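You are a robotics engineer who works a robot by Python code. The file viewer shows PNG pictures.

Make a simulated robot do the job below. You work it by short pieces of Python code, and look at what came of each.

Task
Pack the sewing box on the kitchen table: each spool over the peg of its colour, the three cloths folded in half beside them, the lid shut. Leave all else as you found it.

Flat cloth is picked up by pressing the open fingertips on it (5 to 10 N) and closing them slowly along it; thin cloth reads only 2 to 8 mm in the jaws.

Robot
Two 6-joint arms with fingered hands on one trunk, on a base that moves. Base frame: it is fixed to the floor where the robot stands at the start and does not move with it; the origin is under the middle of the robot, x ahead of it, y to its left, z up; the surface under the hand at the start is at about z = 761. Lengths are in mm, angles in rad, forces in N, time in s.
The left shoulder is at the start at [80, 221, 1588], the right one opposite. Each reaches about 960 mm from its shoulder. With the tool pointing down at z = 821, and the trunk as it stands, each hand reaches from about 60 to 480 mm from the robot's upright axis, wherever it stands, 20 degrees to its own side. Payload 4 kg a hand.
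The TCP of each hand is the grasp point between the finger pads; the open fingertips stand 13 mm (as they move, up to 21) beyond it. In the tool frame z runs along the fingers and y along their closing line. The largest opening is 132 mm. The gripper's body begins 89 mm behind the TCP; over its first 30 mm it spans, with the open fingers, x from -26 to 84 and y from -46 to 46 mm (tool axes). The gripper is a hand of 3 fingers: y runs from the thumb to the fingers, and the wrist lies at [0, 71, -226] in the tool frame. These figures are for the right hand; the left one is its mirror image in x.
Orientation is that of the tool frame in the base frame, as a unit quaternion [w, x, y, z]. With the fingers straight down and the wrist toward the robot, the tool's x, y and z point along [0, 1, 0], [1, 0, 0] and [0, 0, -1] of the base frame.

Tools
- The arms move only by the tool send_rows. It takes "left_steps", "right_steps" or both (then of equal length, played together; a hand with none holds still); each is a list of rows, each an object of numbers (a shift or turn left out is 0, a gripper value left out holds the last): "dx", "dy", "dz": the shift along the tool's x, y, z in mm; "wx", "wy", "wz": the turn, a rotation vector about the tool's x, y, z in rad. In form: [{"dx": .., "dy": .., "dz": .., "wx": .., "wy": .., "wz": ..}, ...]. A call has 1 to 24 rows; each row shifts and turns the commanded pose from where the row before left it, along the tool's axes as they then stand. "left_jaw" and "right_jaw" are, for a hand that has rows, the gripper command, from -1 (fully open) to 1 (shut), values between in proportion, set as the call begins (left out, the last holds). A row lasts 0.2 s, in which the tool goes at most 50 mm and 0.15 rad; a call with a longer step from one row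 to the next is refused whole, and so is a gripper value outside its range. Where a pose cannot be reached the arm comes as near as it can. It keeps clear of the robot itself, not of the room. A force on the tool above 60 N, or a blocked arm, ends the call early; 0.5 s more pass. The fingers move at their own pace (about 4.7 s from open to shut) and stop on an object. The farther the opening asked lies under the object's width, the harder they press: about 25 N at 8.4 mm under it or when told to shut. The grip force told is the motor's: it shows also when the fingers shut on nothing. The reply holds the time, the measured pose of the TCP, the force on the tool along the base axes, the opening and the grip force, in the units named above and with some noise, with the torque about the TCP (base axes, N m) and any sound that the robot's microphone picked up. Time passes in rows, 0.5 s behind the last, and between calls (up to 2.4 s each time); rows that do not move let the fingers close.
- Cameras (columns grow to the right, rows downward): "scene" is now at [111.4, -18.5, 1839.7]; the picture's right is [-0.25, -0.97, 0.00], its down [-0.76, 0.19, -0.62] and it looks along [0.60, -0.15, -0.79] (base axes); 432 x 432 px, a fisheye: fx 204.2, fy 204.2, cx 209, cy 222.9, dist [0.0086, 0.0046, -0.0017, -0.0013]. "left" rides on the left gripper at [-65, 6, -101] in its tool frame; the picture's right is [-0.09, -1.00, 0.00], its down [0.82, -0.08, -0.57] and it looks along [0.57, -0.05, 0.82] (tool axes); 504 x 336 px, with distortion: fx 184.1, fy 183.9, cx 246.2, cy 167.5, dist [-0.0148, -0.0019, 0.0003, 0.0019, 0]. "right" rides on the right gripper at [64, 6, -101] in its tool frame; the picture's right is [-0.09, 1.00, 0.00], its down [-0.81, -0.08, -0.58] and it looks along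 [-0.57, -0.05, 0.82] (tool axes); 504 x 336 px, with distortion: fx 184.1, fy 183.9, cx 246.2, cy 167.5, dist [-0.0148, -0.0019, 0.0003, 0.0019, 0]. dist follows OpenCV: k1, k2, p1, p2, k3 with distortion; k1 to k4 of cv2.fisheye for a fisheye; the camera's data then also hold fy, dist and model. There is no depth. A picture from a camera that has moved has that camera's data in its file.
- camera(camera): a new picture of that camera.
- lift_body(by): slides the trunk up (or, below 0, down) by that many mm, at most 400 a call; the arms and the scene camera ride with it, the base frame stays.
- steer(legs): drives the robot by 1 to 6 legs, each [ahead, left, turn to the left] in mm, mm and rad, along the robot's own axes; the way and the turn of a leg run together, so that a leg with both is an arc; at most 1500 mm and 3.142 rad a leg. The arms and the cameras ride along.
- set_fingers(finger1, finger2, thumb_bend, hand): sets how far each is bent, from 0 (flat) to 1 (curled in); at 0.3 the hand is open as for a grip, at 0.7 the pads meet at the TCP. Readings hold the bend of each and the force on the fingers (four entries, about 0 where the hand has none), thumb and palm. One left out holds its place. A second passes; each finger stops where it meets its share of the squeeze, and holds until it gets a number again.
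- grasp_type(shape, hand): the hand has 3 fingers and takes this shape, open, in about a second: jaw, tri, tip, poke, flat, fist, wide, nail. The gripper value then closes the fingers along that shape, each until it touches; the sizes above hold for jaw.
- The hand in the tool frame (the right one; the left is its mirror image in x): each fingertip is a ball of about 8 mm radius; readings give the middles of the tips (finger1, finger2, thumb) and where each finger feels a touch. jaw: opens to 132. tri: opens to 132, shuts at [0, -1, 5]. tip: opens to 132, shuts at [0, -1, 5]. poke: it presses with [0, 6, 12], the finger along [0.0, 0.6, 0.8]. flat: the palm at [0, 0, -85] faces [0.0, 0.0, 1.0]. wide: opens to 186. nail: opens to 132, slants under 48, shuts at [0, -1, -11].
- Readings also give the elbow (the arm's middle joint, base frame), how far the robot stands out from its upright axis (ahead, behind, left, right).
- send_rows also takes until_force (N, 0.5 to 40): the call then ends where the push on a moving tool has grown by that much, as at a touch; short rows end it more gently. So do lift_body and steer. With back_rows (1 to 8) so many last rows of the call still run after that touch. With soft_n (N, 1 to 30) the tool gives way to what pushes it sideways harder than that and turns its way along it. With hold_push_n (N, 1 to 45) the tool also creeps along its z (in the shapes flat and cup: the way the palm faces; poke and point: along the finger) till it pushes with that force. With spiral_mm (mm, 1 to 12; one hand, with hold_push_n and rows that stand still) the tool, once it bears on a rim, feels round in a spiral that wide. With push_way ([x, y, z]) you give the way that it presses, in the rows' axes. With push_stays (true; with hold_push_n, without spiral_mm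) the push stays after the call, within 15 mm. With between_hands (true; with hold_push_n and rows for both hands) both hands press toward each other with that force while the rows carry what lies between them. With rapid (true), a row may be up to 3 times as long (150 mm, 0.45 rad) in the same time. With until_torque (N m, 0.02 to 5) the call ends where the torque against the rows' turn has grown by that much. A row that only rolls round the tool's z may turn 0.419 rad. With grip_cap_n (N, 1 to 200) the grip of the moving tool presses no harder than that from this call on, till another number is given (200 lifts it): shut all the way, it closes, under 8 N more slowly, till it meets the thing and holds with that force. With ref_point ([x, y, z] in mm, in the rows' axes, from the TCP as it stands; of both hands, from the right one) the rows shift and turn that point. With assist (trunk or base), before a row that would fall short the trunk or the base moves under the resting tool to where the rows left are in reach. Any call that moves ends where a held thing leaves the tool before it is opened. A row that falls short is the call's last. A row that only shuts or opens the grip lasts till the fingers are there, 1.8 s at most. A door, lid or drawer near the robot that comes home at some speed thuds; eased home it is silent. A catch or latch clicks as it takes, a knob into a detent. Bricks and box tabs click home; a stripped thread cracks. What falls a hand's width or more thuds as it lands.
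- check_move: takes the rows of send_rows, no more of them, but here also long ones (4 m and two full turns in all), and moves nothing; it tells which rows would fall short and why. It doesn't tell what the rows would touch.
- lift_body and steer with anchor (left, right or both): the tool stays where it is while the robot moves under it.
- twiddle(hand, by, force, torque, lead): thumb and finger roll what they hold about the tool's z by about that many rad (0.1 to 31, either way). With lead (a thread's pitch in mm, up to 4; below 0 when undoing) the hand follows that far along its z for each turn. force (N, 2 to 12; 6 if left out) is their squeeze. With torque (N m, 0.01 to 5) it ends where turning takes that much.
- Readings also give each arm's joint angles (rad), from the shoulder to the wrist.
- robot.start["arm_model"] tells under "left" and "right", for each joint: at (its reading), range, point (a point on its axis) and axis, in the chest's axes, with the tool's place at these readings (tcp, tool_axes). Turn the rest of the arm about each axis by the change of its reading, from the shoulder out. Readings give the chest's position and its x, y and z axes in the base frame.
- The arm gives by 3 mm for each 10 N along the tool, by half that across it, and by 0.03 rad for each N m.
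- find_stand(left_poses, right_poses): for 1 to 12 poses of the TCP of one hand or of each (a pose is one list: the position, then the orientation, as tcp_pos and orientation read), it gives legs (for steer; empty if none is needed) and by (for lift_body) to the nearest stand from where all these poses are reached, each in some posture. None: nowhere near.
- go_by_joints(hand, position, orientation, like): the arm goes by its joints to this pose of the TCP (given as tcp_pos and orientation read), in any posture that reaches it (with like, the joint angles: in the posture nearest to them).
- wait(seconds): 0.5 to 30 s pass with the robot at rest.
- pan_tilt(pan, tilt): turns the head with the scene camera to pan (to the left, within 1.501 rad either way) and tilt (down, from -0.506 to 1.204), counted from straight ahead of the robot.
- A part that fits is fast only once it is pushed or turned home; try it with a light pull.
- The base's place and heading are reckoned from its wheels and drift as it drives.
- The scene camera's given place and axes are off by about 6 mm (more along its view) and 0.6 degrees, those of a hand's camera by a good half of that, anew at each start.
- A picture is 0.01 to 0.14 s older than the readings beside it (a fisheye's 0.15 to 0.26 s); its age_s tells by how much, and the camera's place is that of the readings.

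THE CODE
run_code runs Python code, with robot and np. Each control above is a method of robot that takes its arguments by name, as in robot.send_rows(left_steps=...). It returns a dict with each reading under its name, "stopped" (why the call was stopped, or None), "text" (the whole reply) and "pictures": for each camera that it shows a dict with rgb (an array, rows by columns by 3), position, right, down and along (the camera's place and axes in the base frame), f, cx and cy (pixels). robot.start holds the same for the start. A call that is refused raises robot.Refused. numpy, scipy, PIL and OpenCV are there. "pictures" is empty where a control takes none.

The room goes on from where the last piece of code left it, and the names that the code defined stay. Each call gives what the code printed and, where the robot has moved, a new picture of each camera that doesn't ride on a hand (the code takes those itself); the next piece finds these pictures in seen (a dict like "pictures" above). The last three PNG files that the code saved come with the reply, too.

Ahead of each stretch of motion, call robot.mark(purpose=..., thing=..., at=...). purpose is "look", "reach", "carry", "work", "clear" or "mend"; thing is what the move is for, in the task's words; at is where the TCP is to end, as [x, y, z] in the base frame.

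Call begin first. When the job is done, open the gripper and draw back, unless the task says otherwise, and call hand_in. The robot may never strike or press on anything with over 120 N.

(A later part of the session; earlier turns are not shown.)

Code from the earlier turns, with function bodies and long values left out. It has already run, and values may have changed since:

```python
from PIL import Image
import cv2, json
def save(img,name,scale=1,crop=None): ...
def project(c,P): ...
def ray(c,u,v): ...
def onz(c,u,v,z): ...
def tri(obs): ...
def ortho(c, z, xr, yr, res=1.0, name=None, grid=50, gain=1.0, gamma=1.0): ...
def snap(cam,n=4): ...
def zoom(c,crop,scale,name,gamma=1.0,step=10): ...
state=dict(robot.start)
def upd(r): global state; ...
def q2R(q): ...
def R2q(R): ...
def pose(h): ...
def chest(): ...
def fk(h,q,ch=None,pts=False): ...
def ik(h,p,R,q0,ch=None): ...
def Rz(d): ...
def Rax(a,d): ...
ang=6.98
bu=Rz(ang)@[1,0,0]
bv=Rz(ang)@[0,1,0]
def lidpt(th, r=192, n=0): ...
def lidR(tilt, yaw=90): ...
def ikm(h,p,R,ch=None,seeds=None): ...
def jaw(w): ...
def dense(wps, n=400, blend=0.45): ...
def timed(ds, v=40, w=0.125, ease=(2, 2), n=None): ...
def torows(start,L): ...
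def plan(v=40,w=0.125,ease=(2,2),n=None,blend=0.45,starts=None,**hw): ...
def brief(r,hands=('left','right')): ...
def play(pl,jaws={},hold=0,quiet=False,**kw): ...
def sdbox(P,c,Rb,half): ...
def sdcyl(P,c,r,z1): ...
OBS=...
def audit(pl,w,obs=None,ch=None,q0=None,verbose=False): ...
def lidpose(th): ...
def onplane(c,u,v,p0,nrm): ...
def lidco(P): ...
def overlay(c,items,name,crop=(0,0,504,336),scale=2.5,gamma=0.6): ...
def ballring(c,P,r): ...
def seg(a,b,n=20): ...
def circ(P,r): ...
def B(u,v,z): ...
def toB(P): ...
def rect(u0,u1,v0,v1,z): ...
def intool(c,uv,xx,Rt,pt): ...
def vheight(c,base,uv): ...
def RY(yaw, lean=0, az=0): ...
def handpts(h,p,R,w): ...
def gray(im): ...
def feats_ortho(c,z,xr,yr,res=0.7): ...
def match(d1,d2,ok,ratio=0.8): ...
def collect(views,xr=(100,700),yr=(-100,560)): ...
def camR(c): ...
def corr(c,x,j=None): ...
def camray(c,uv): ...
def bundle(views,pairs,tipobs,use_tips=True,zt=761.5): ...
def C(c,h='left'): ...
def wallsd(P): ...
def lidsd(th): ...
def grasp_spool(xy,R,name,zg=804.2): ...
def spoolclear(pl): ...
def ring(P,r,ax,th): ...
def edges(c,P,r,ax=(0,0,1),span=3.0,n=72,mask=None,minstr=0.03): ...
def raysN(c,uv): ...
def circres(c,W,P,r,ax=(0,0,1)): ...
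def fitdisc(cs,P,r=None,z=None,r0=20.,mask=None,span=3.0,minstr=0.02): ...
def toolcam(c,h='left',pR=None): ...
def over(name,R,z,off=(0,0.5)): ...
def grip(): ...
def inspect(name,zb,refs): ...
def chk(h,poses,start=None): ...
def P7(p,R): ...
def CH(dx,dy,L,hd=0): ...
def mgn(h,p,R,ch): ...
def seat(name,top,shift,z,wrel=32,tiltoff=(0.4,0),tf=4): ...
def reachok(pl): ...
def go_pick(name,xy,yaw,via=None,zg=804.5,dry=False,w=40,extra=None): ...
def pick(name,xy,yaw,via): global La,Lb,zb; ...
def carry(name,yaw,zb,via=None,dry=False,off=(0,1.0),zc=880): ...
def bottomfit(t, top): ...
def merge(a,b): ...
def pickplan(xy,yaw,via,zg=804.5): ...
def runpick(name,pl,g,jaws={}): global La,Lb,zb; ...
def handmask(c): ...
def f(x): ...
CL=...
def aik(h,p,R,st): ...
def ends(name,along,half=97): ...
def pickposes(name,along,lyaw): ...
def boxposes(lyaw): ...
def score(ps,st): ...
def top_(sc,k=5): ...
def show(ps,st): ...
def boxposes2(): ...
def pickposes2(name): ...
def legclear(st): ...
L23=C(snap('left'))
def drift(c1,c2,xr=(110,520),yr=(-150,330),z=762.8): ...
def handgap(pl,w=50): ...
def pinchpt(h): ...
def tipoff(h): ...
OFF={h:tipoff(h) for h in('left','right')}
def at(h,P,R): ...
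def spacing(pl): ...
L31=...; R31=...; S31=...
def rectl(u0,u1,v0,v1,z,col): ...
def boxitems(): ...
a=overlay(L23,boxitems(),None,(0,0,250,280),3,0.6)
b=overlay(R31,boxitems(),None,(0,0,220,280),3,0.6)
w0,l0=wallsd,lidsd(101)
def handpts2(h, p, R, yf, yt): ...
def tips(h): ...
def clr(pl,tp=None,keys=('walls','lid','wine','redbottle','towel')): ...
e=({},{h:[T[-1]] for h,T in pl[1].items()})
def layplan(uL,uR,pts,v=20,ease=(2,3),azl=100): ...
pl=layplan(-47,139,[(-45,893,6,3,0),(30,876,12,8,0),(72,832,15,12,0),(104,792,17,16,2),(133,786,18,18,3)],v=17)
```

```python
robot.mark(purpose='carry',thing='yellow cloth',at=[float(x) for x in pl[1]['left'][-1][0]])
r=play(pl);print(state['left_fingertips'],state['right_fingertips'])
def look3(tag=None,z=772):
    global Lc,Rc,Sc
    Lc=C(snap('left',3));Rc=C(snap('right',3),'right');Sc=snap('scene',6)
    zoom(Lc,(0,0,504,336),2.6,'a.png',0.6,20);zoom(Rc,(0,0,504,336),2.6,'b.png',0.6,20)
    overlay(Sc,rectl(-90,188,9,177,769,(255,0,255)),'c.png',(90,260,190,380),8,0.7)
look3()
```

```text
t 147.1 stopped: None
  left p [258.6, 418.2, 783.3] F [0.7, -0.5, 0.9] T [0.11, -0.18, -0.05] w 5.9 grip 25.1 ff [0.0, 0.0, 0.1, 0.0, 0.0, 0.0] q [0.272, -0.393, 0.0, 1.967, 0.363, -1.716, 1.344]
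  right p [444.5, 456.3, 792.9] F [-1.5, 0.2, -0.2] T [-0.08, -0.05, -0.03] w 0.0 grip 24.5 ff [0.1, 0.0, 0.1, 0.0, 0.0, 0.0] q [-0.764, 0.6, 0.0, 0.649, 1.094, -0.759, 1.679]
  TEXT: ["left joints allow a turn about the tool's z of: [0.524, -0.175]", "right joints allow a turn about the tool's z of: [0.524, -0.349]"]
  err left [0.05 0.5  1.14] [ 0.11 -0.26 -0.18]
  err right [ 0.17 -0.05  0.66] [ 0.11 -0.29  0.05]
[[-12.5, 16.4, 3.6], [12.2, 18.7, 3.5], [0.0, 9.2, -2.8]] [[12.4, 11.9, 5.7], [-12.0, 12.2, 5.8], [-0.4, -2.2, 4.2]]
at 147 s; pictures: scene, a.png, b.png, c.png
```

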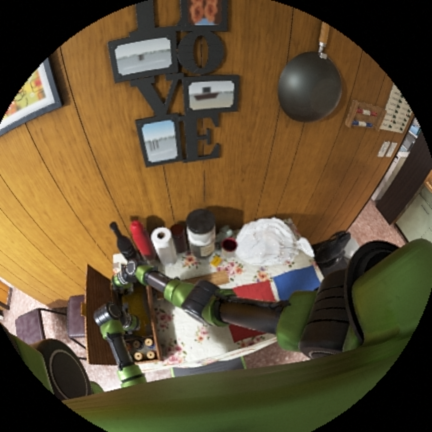

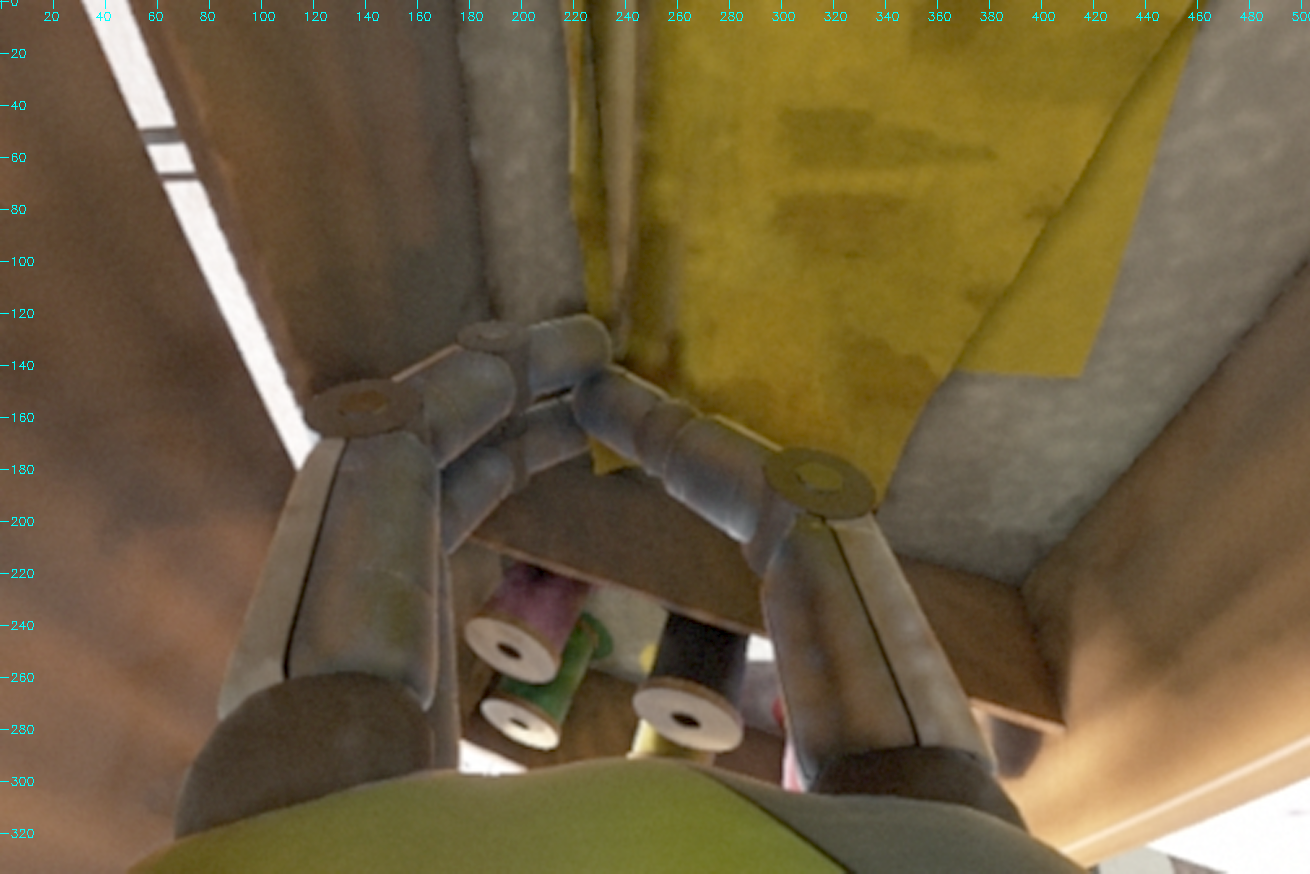

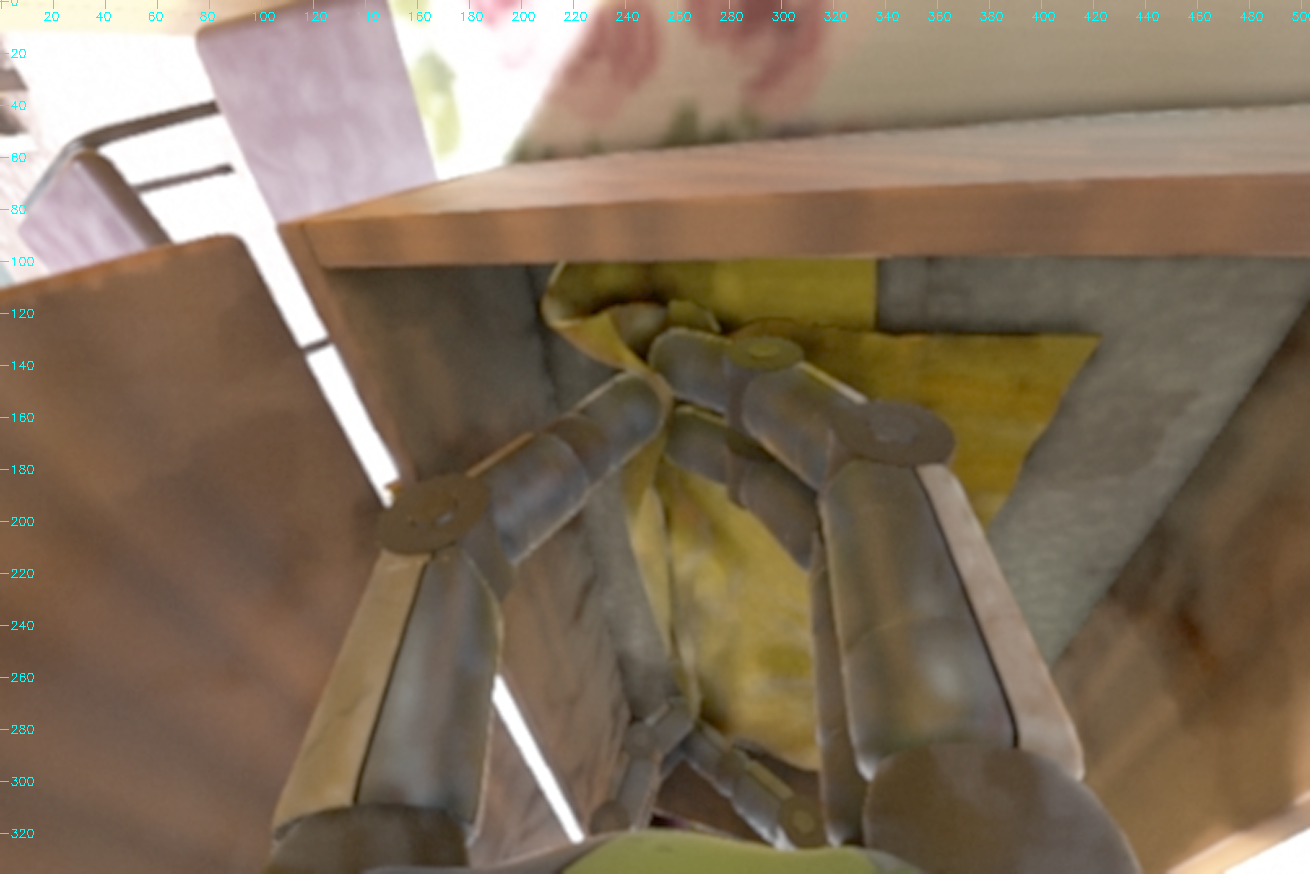

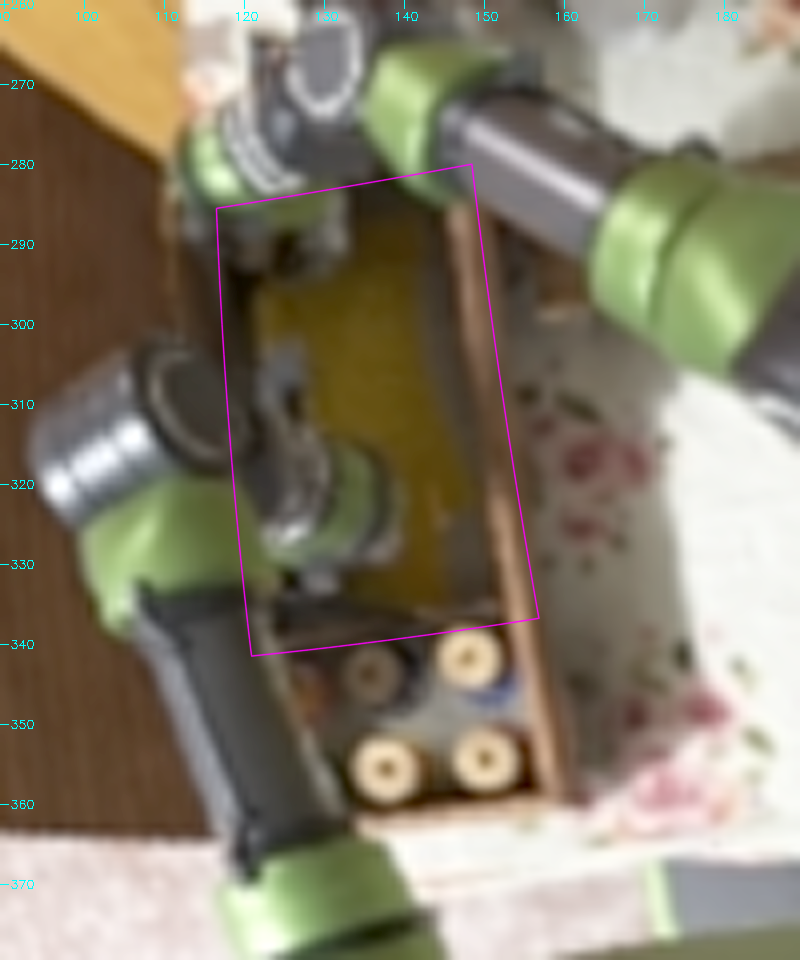

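```python
def orthoB(c,z,ur=(-110,210),vr=(-10,195),res=0.4,gamma=0.6,grid=25,norm=True):
    us=np.arange(ur[1],ur[0],-res);vs=np.arange(vr[1],vr[0],-res);U,V=np.meshgrid(us,vs,indexing='ij')
    P=B(0,0,z)+U.ravel()[:,None]*bu+V.ravel()[:,None]*bv
    uv=np.nan_to_num(project(c,P).reshape(U.shape+(2,)).astype(np.float32),nan=-1e4)
    im=cv2.remap(c['rgb'],uv[...,0],uv[...,1],cv2.INTER_CUBIC)
    im=np.ascontiguousarray(((im/255.)**gamma*255).astype(np.uint8));ov=im.copy()
    for u in np.arange(np.ceil(ur[0]/grid)*grid,ur[1],grid): r_=int(round((ur[1]-u)/res));cv2.line(ov,(0,r_),(im.shape[1],r_),(0,255,255),1)
    for v in np.arange(np.ceil(vr[0]/grid)*grid,vr[1],grid): q=int(round((vr[1]-v)/res));cv2.line(ov,(q,0),(q,im.shape[0]),(0,255,255),1)
    im=cv2.addWeighted(im,0.8,ov,0.2,0)
    for u in np.arange(np.ceil(ur[0]/grid)*grid,ur[1],grid): cv2.putText(im,str(int(u)),(2,int(round((ur[1]-u)/res))-2),0,0.4,(0,255,255),1)
    for v in np.arange(np.ceil(vr[0]/grid)*grid,vr[1],grid): cv2.putText(im,str(int(v)),(int(round((vr[1]-v)/res))+2,12),0,0.4,(0,255,255),1)
    return im
def bay(z=772,name='a.png',cams=None): Image.fromarray(np.hstack([orthoB(c,z) for c in (cams or (Lc,Rc,Sc))])).save(name)
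bay()
print(toB(onz(Lc,415,143.5,770)),toB(onz(Rc,422,128.5,773)),toB(onz(Rc,336,100,770)))
```

```text
[-23.85  29.49 770.  ] [159.21  42.24 773.  ] [172.97  86.68 770.  ]
at 147 s; pictures: a.png
```

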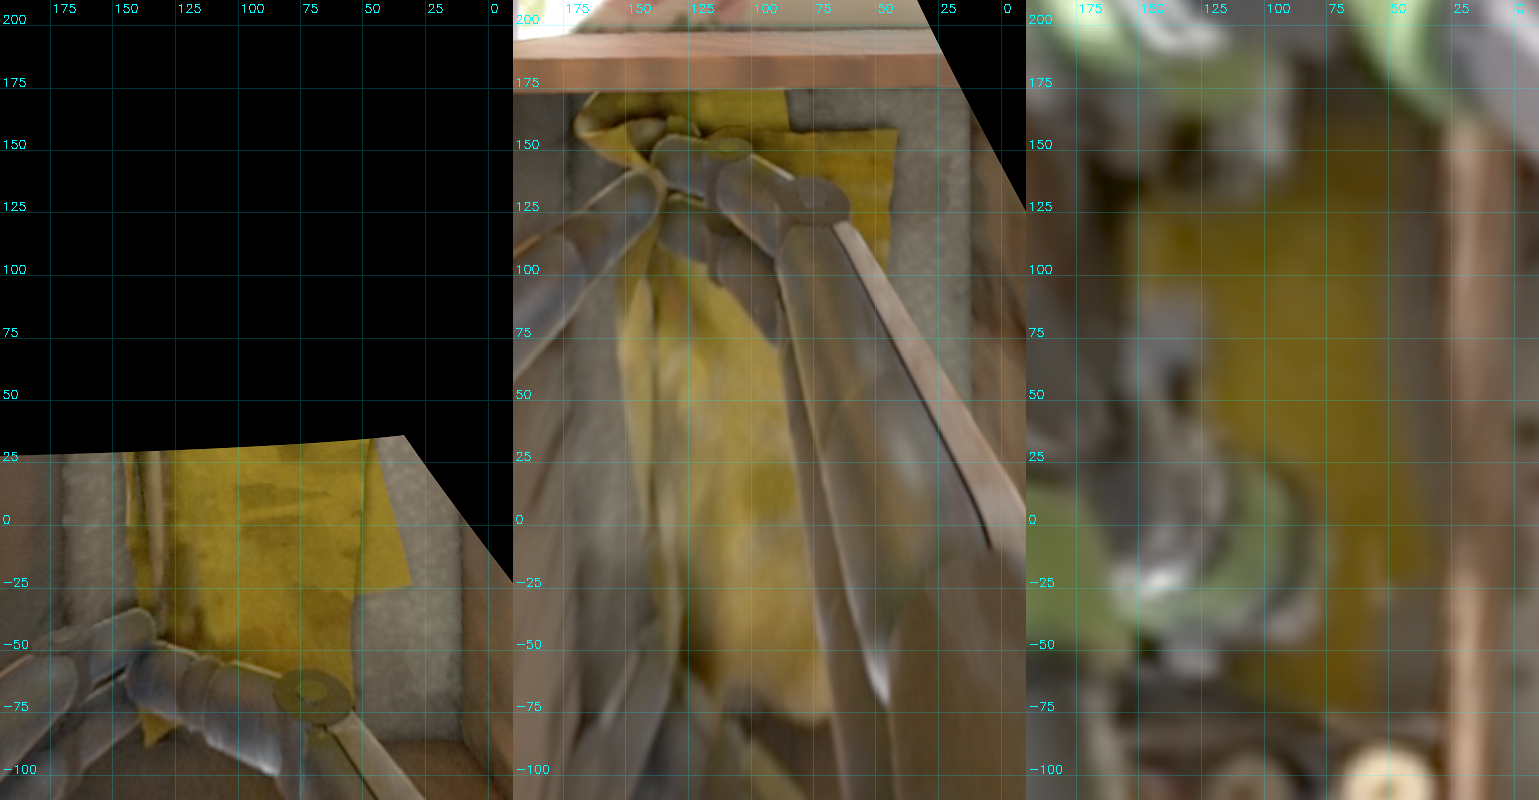

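```python
print(state['t'],state['left_tcp_pos'],state['right_tcp_pos'],toB(pinchpt('left')),toB(pinchpt('right')))
pl=layplan(-48,134,[(95,835,16,13,2),(55,885,13,7,0),(22,903,10,3,0)],v=16,ease=(2,3))
audit(pl,3);clr(pl);print(spacing(pl))
if reachok(pl):
    robot.mark(purpose='mend',thing='yellow cloth',at=[float(x) for x in pl[1]['left'][-1][0]])
    r=play(pl);print(state['left_fingertips'],state['right_fingertips'])
    look3()
```

```text
147.1 [258.6, 418.2, 783.3] [444.5, 456.3, 792.9] [-48.3  133.49 787.03] [140.6  132.73 786.64]
left rows 13 margin 0.15 err 0.0 dq 0.05 end q [-0.07 -0.4   0.    2.31  0.55 -1.85  1.82] {'table': (12, 0, 10), 'lid': (29, 0, 8), 'walls': (20, 2, 0)}
right rows 13 margin 0.63 err 0.0 dq 0.12 end q [-0.69  0.39  0.    1.42  0.58 -1.32  2.26] {'table': (20, 0, 5), 'lid': (14, 0, 13), 'walls': (11, 0, 12)}
left clear [19, 19, 20, 25, 33, 42, 50, 55, 58, 59, 60, 62, 63]
right clear [16, 24, 30, 32, 34, 38, 44, 52, 59, 61, 63, 65, 67]
[189, 188, 187, 185, 184, 184, 183, 183, 182, 182, 182, 182, 182]
t 150.1 stopped: None
  left p [273.2, 307.4, 900.3] F [0.0, 0.6, 0.0] T [-0.08, -0.03, -0.02] w 5.9 grip 25.1 ff [0.1, 0.1, 0.0, 0.0, 0.0, 0.0] q [-0.077, -0.405, 0.0, 2.311, 0.545, -1.847, 1.829]
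  right p [451.4, 347.0, 908.3] F [-0.3, 0.2, -0.7] T [-0.03, -0.03, -0.01] w 0.0 grip 25.1 ff [0.0, 0.0, 0.1, 0.0, 0.1, 0.0] q [-0.695, 0.384, 0.0, 1.431, 0.572, -1.326, 2.264]
  TEXT: ["left joints allow a turn about the tool's z of: [0.175, -1.047]", "right joints allow a turn about the tool's z of: [0.524, -1.222]"]
  err left [ 0.55  0.21 -0.65] [0.25 0.2  0.05]
  err right [0.22 0.12 0.03] [-0.25  0.15  0.02]
[[-12.5, 16.4, 3.6], [12.2, 18.7, 3.5], [0.0, 9.2, -2.8]] [[12.4, 11.9, 5.7], [-12.0, 12.2, 5.8], [-0.4, -2.2, 4.2]]
at 150 s; pictures: scene, a.png, b.png, c.png
```

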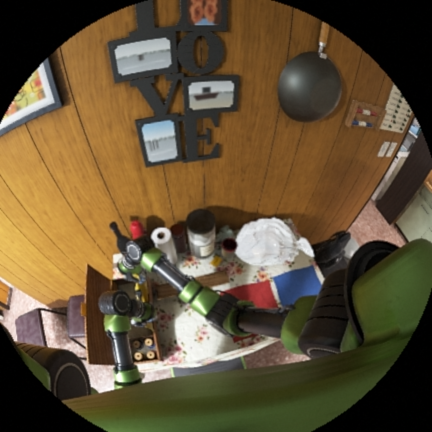

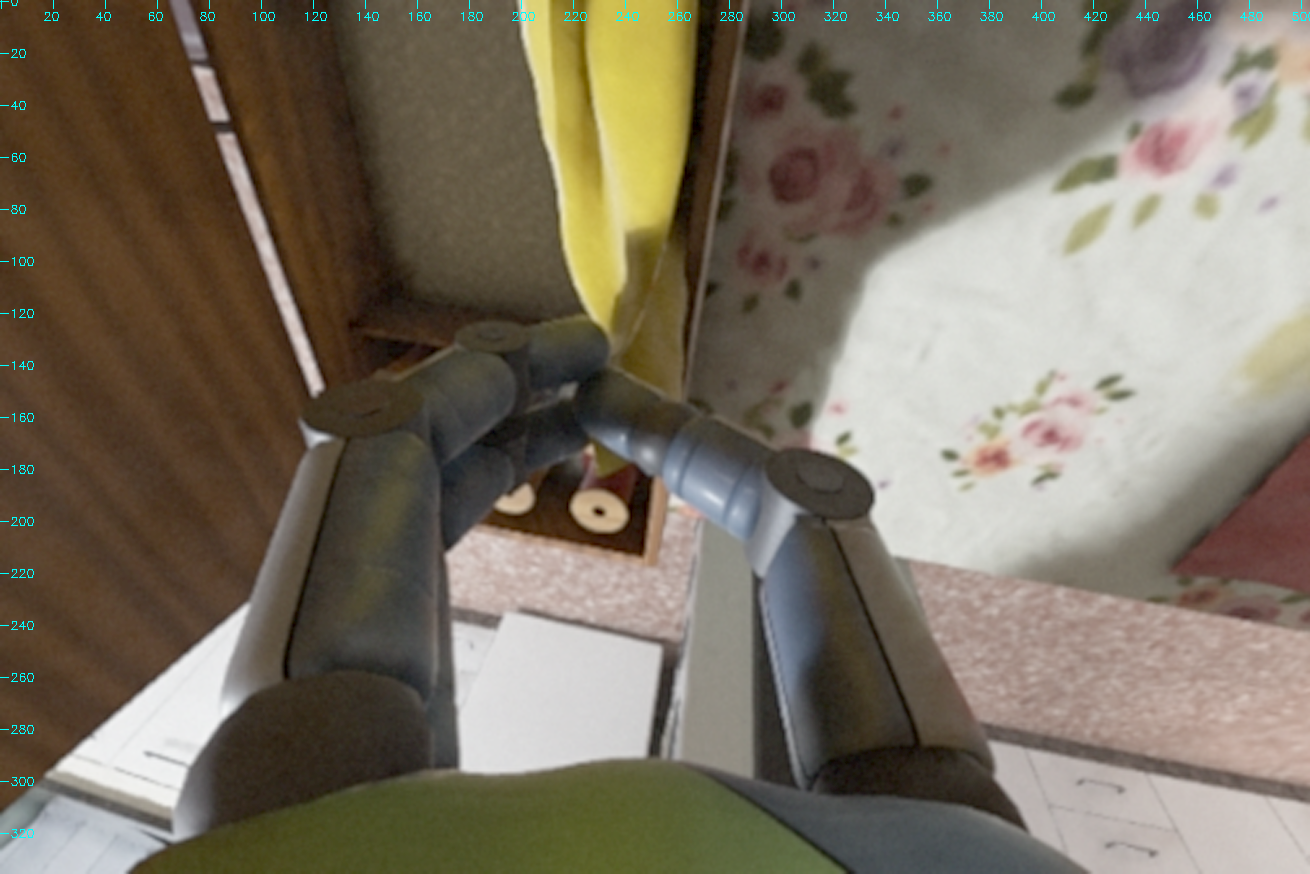

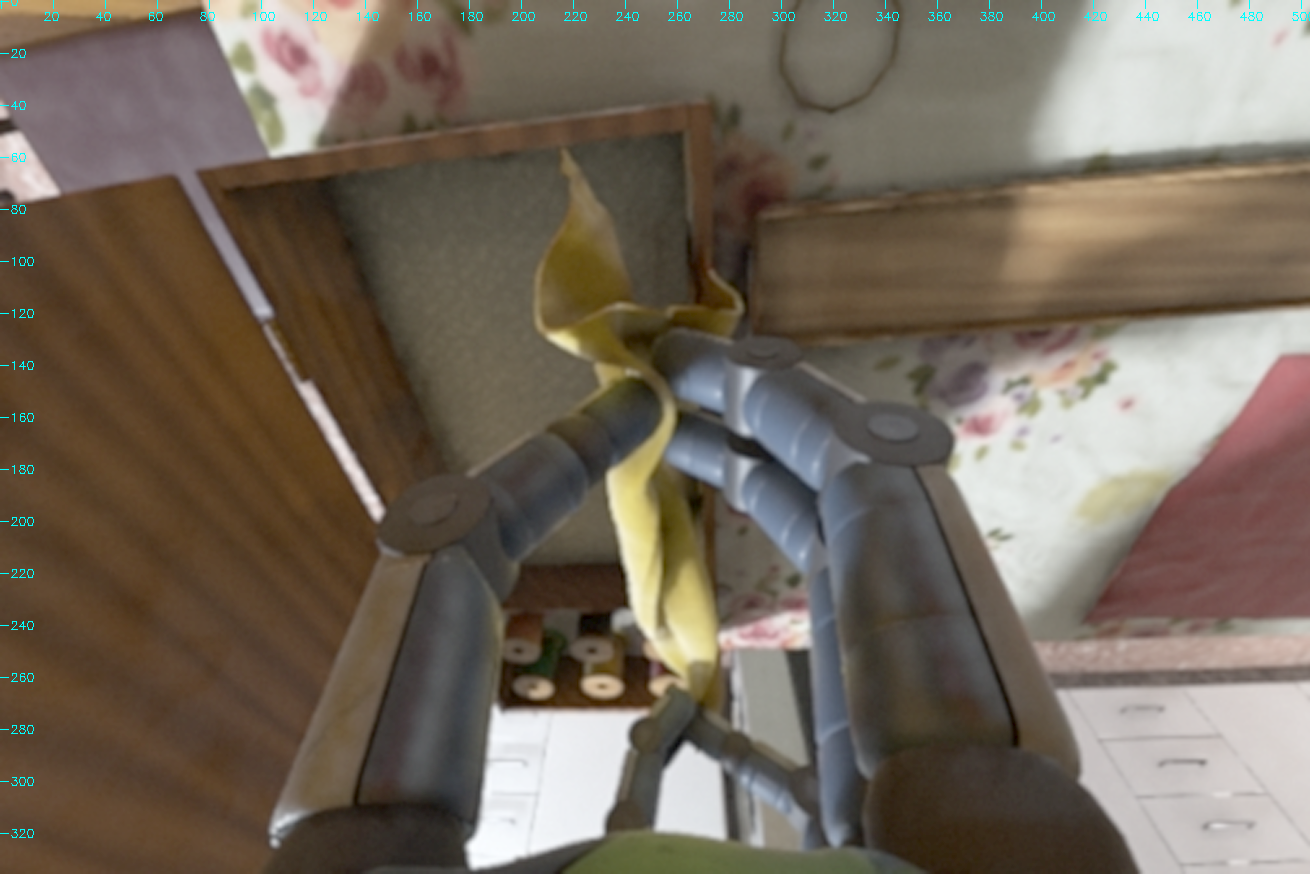

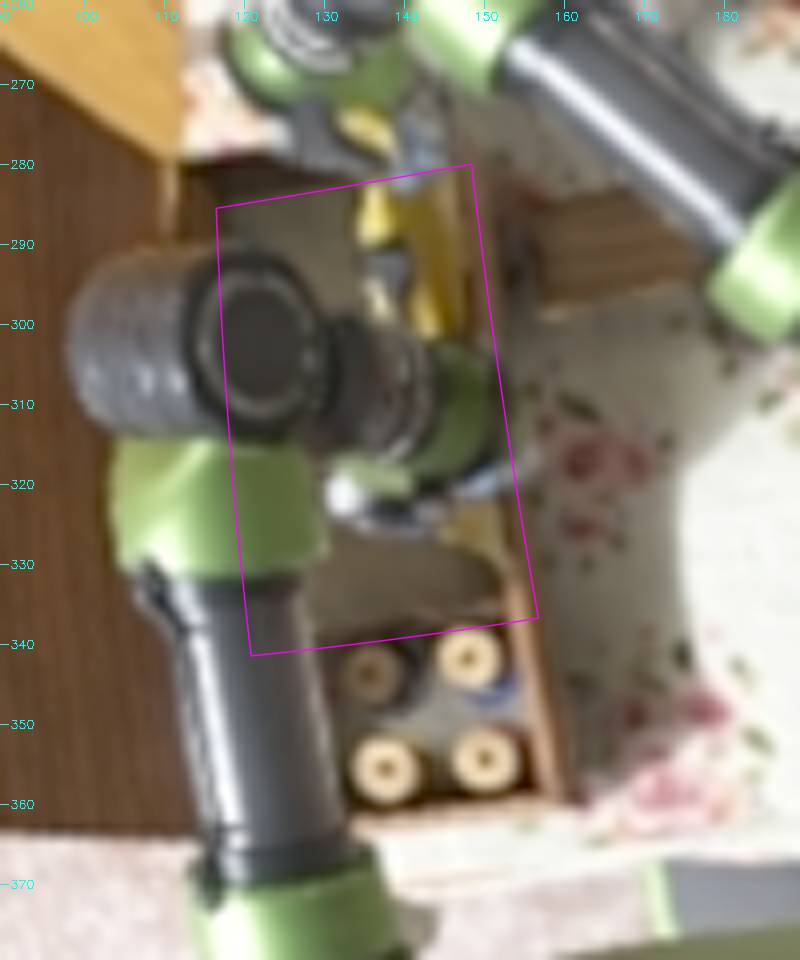

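```python
print('far corner',toB(onz(Rc,216,56,805)))
def twoplan(pts,v=20,ease=(2,3),w=0.1):
    # pts: (u of left pinch, spacing, v, z, lean left, az left, lean right, az right)
    wl=[at('left',B(u,vv,z),RY(ang+90,ll,al)) for u,s,vv,z,ll,al,lr,ar in pts]
    wr=[at('right',B(u+s,vv,z),RY(ang-90,lr,ar)) for u,s,vv,z,ll,al,lr,ar in pts]
    return plan(left=wl,right=wr,v=v,w=w,ease=ease,blend=0.45)
pl=twoplan([(-62,182,-35,903,8,60,0,0),(-150,182,-62,888,6,20,0,0),(-163,182,-105,835,2,0,0,0),(-163,182,-168,783,0,0,0,0)],v=20)
audit(pl,3);clr(pl);print(handgap(pl,5));print(reachok(pl))
```

```text
far corner [187.88  55.29 805.  ]
left rows 18 margin 0.16 err 0.0 dq 0.09 end q [-1.02 -0.49  0.    2.    0.43 -0.93  2.43] {'table': (9, 17, 0), 'walls': (59, 0, 10)}
right rows 18 margin 0.58 err 0.0 dq 0.06 end q [-0.49 -0.15  0.    1.75  0.63 -1.29  1.98] {'table': (14, 17, 0), 'spools': (35, 17, 0)}
left clear [62, 62, 62, 65, 67, 68, 69, 69, 71, 71, 73, 80, 87, 96, 107, 117, 124, 128]
right clear [66, 66, 68, 70, 71, 72, 72, 72, 73, 74, 74, 75, 78, 84, 95, 104, 110, 114]
[66, 68, 71, 73, 74, 75, 74, 74, 73, 72, 70, 68, 67, 67, 66, 65, 65, 65]
True
at 150 s; pictures: scene
```

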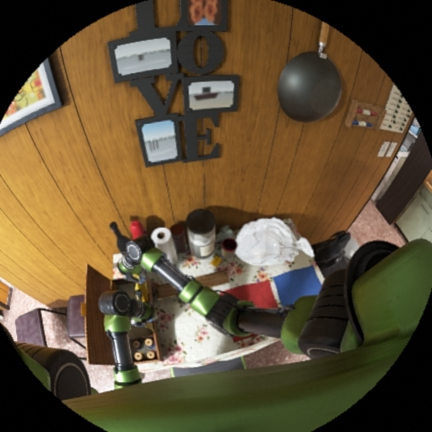

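```python
import inspect
look3()
```

```text
at 150 s; pictures: a.png, b.png, c.png
```

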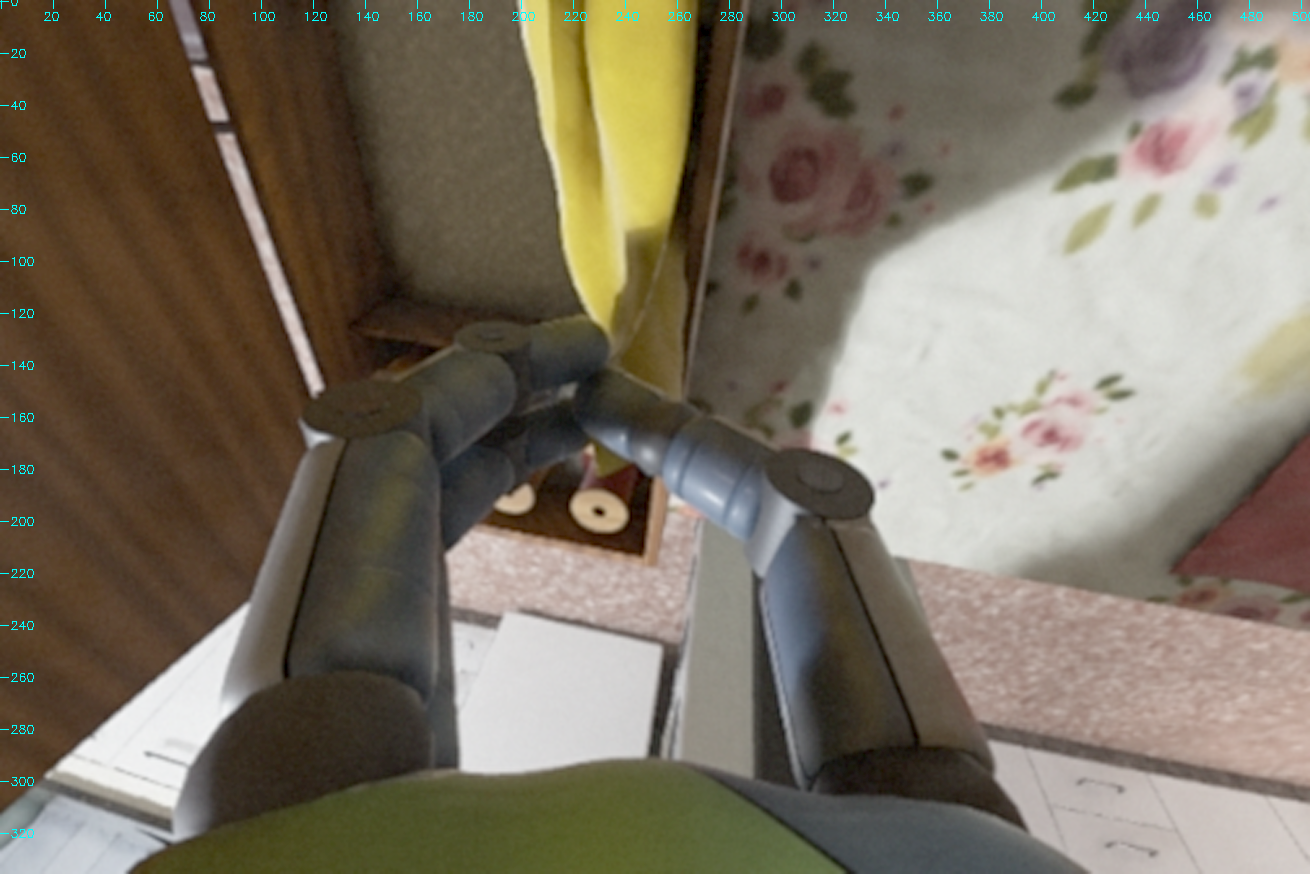

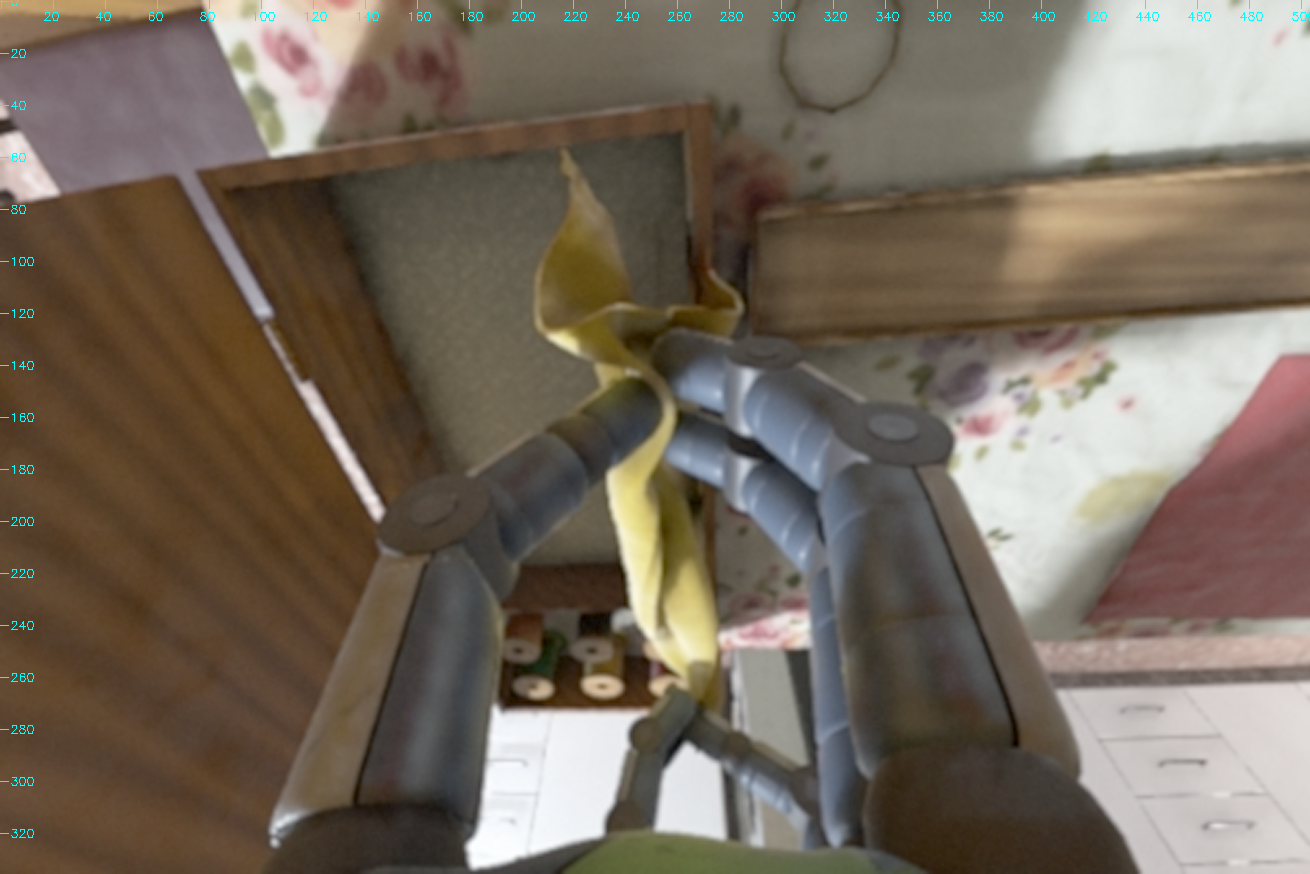

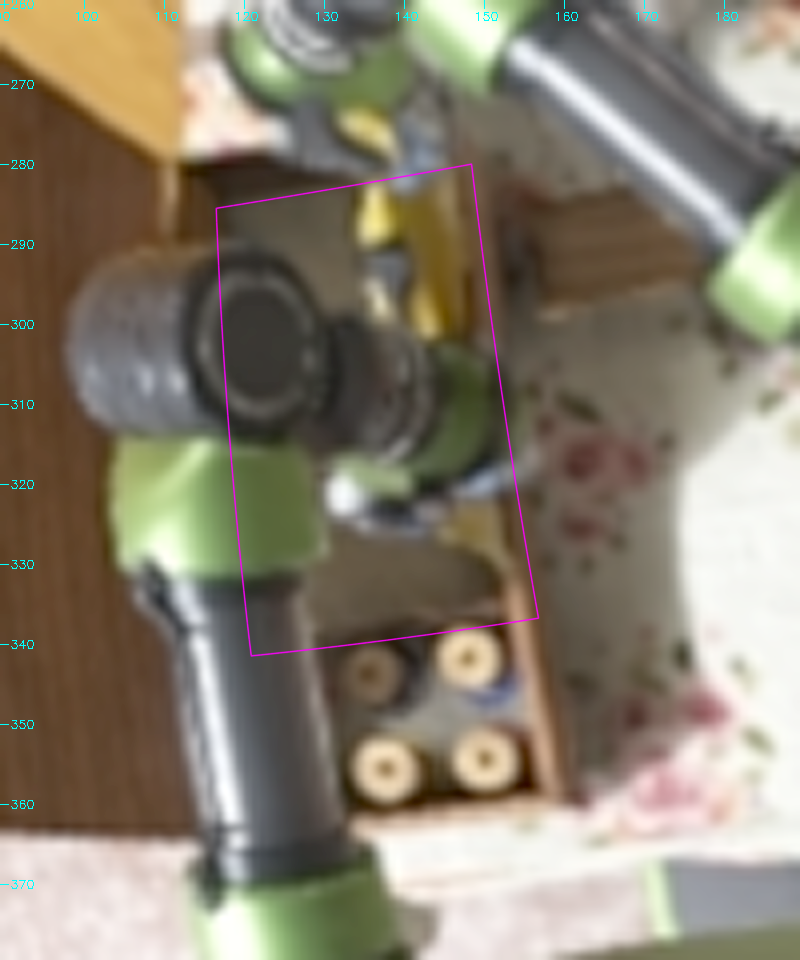

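```python
st,T=pl
for i in range(len(T['left'])):
    print(i,toB(T['left'][i][0]+T['left'][i][1]@OFF['left']).round(),toB(T['right'][i][0]+T['right'][i][1]@OFF['right']).round())
print(reachok(pl))
print({k:state[k] for k in state if not k.startswith('text')})
ortho(Sc,763,(50,750),(-600,600),1.0,'a.png',gamma=0.8)
Image.fromarray(Sc['rgb']).resize((1296,1296),Image.BICUBIC).save('b.png')
print(CL)
```

```text
[  21. -104.  838.]
12 [-163. -118.  825.] [  19. -118.  825.]
13 [-163. -132.  813.] [  19. -132.  813.]
14 [-163. -146.  801.] [  19. -146.  801.]
15 [-163. -157.  792.] [  19. -157.  792.]
16 [-163. -164.  786.] [  19. -164.  786.]
17 [-163. -168.  783.] [  19. -168.  783.]
True
{'stopped': None, 't': 150.1, 'left_tcp_pos': [273.2, 307.4, 900.3], 'left_orientation': [-0.022, -0.061, 0.994, 0.087], 'left_force': [0.0, 0.6, 0.0], 'left_torque': [-0.08, -0.03, -0.02], 'left_width': 5.9, 'left_finger_force': 25.1, 'left_shape': 'jaw', 'left_bend': [0.65, 0.64, 0.71], 'left_finger forces': [0.1, 0.1, 0.0, 0.0, 0.0, 0.0], 'left_fingertips': [[-12.5, 16.4, 3.6], [12.2, 18.7, 3.5], [0.0, 9.2, -2.8]], 'left_joint angles': [-0.077, -0.405, 0.0, 2.311, 0.545, -1.847, 1.829], 'left_elbow': [-60.0, 323.0, 1059.0], 'right_tcp_pos': [451.4, 347.0, 908.3], 'right_orientation': [-0.024, 0.998, 0.061, -0.003], 'right_force': [-0.3, 0.2, -0.7], 'right_torque': [-0.03, -0.03, -0.01], 'right_width': 0.0, 'right_finger_force': 25.1, 'right_shape': 'jaw', 'right_bend': [0.68, 0.68, 0.7], 'right_finger forces': [0.0, 0.0, 0.1, 0.0, 0.1, 0.0], 'right_fingertips': [[12.4, 11.9, 5.7], [-12.0, 12.2, 5.8], [-0.4, -2.2, 4.2]], 'right_joint angles': [-0.695, 0.384, 0.0, 1.431, 0.572, -1.326, 2.264], 'right_elbow': [227.0, 17.0, 1085.0], 'trunk travel left (down, up)': [-671.0, 169.0], 'robot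 x, y, heading': [1.8, 98.4, 0.121], 'stands out': [570.0, 290.0, 300.0, 320.0], 'chest position': [2.2, 100.1, 1418.0], 'chest axes': [[0.9928, 0.1196, -0.0015], [-0.1196, 0.9928, -0.0008], [0.0014, 0.001, 1.0]], 'head pan, tilt': [-0.25, 0.901], 'pictures': {'scene': {'position': array([ 111.4,  -18.5, 1839.7]), 'right': array([-0.25, -0.97,  0.  ]), 'down': array([-0.76,  0.19, -0.62]), 'along': array([ 0.6 , -0.15, -0.79]), 'f': 204.2, 'cx': 209.0, 'cy': 222.9, 'fy': 204.2, 'dist': array([ 0.01,  0.  , -0.  , -0.  ]), 'model': 'fisheye', 'age_s': 0.233, 'rgb': array([[[0, 0, 0],
        [0, 0, 0],
        [0, 0, 0],
        ...,
        [0, 0, 0],
        [0, 0, 0],
        [1, 0, 0]],

       [[0, 0, 0],
        [0, 0, 0],
        [0, 0, 0],
        ...,
        [0, 0, 0],
        [0, 0, 0],
        [0, 0, 0]],

       [[1, 1, 1],
        [1, 1, 1],
        [0, 0, 0],
        ...,
        [1, 0, 1],
        [0, 0, 0],
        [0, 1, 0]],

       ...,

       [[0, 0, 0],
        [1, 1, 1],
        [1, 0, 1],
        ...,
        [0, 1, 1],
        [0, 1, 1],
        [0, 0, 0]],

       [[1, 1, 1],
        [1, 1, 1],
        [1, 1, 1],
        ...,
        [0, 0, 0],
        [0, 0, 1],
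        [0, 0, 0]],

       [[0, 0, 0],
        [0, 1, 1],
        [1, 1, 2],
        ...,
        [0, 0, 0],
        [0, 0, 0],
        [1, 1, 0]]], shape=(432, 432, 3), dtype=uint8)}, 'right': {'position': array([ 527.4,  -42.9, 1024.9]), 'right': array([ 1. , -0.1,  0. ]), 'down': array([-0.08, -0.81,  0.58]), 'along': array([-0.05, -0.57, -0.82]), 'f': 184.1, 'cx': 246.2, 'cy': 167.5, 'fy': 183.9, 'dist': array([-0.01, -0.  ,  0.  ,  0.  ,  0.  ]), 'model': 'radial', 'age_s': 0.023, 'rgb': array([[[175, 153,  54],
        [177, 154,  55],
        [175, 151,  52],
        ...,
        [ 19,  11,   5],
        [ 20,  13,   6],
        [ 18,  12,   5]],

       [[173, 150,  50],
        [172, 149,  50],
        [172, 148,  48],
        ...,
        [ 19,  12,   6],
        [ 17,  11,   4],
        [ 17,  11,   5]],

       [[171, 149,  49],
        [171, 147,  49],
        [170, 147,  47],
        ...,
        [ 19,  12,   6],
        [ 18,  11,   5],
        [ 17,   9,   4]],

       ...,

       [[165, 159, 156],
        [165, 158, 155],
        [165, 158, 156],
        ...,
        [ 69,  47,  22],
        [ 69,  46,  22],
        [ 71,  46,  23]],

       [[165, 160, 156],
        [164, 157, 154],
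        [167, 159, 157],
        ...,
        [ 65,  43,  20],
        [ 65,  42,  20],
        [ 67,  43,  21]],

       [[166, 159, 156],
        [164, 156, 153],
        [166, 159, 157],
        ...,
        [ 62,  41,  19],
        [ 62,  40,  19],
        [ 63,  41,  21]]], shape=(336, 504, 3), dtype=uint8)}, 'left': {'position': array([425.9, 264.4, 982.2]), 'right': array([-1.  , -0.09, -0.  ]), 'down': array([-0.08,  0.81,  0.58]), 'along': array([-0.05,  0.57, -0.82]), 'f': 184.1, 'cx': 246.2, 'cy': 167.5, 'fy': 183.9, 'dist': array([-0.01, -0.  ,  0.  ,  0.  ,  0.  ]), 'model': 'radial', 'age_s': 0.045, 'rgb': array([[[171, 173, 176],
        [170, 172, 175],
        [171, 176, 177],
        ...,
        [167, 142,  54],
        [164, 139,  50],
        [166, 140,  50]],

       [[172, 175, 178],
        [172, 173, 175],
        [173, 175, 176],
        ...,
        [153, 131,  45],
        [151, 128,  43],
        [156, 133,  47]],

       [[176, 179, 182],
        [174, 178, 180],
        [175, 179, 180],
        ...,
        [139, 115,  37],
        [136, 113,  34],
        [140, 116,  40]],

       ...,

       [[139,  96,  47],
        [141,  99,  48],
        [140,  98,  47],
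        ...,
        [234, 235, 236],
        [236, 238, 240],
        [242, 244, 247]],

       [[139,  99,  46],
        [138,  97,  45],
        [137,  95,  47],
        ...,
        [235, 238, 237],
        [235, 238, 238],
        [236, 240, 240]],

       [[136,  97,  43],
        [136,  94,  44],
        [133,  91,  44],
        ...,
        [238, 239, 240],
        [237, 239, 239],
        [239, 240, 241]]], shape=(336, 504, 3), dtype=uint8)}}, 'arm_model': {'left': {'at': [0.25848, 0.15952, 0.0, 1.18089, -0.18361, -2.01219, -0.2789], 'range': [[-1.8675, 1.8675], [-1.15192, 2.16421], [0.0, 0.0], [0.03491, 2.56563], [-2.86234, 2.86234], [-2.00713, 2.00713], [-3.00197, 3.00197]], 'point': [[75.7, 219.9, 104.1], [76.0, 220.0, 0.4], [93.5, 224.6, -110.6], [170.7, 245.0, -363.5], [265.4, 270.0, -425.2], [484.5, 328.0, -477.7], [439.8, 328.1, -531.6]], 'axis': [[-0.0025, -0.0005, 1.0], [0.2557, -0.9668, 0.0001], [0.0, 0.0, 0.0], [0.2557, -0.9668, 0.0001], [-0.9418, -0.249, 0.2259], [0.2115, -0.9611, -0.1777], [0.6387, -0.0017, 0.7694]], 'slides': [False, False, False, False, False, False, False], 'tcp': [415.0, 328.4, -703.7], 'tool_axes': [[0.0002, 1.0, 0.002], [1.0, -0.0003, 0.0053], [0.0053, 0.002, -1.0]]}, 'right': {'at': [-0.21904, 0.4489, 0.0, 0.88907, 0.15621, -2.01446, 0.23841], 'range': [[-1.8675, 1.8675], [-1.15192, 2.16421], [0.0, 0.0], [0.03491, 2.56563], [-2.86234, 2.86234], [-2.00713, 2.00713], [-3.00197, 3.00197]], 'point': [[75.7, -221.7, 103.8], [76.0, -221.7, 0.2], [123.9, -211.0, -101.0], [269.0, -178.7, -320.6], [364.5, -157.4, -382.6], [585.5, -108.2, -435.7], [540.9, -108.1, -489.6]], 'axis': [[0.0025, 0.0005, -1.0], [0.2173, -0.9761, 0.0], [0.0, 0.0, 0.0], [0.2173, -0.9761, 0.0], [0.9503, 0.2116, -0.2283], [0.18, -0.9719, -0.1514], [-0.6373, 0.002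, -0.7706]], 'slides': [False, False, False, False, False, False, False], 'tcp': [516.5, -107.9, -661.8], 'tool_axes': [[0.0021, 1.0, 0.001], [1.0, -0.0021, 0.0072], [0.0072, 0.0009, -1.0]]}}, "left joints allow a turn about the tool's z of": [0.175, -1.047], 'left_touch': [None, None, [5.6, -36.2, 15.3]], 'stopped in row 8 (left hand)': "the force on the tool changed by as much as was asked; the commanded pose now lies on the row's line, as far along as the tool got", 'left_mean force': [0.14, -0.47, 0.79], 'right_mean force': [-0.2, -1.25, 6.98], 'left hand out of reach, approached as far as the arm can': "row 12 (row 12: the arm would meet the robot's body; short by 19.0 mm and 0.0 rad)", "right joints allow a turn about the tool's z of": [0.524, -1.222], 'stopped in row 9 (right hand)': 'the held thing left the tool; the commanded pose is now the measured one'}
{'yellow': array([[383.3, 269.4],
       [407. ,  18. ],
       [163. ,  -4. ],
       [141. , 245. ]]), 'red': array([[ 416,    0],
       [ 438, -247],
       [ 193, -272],
       [ 171,  -22]]), 'blue': array([[ 447, -266],
       [ 468, -515],
       [ 225, -540],
       [ 202, -292]])}
at 150 s; pictures: scene, a.png, b.png
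```

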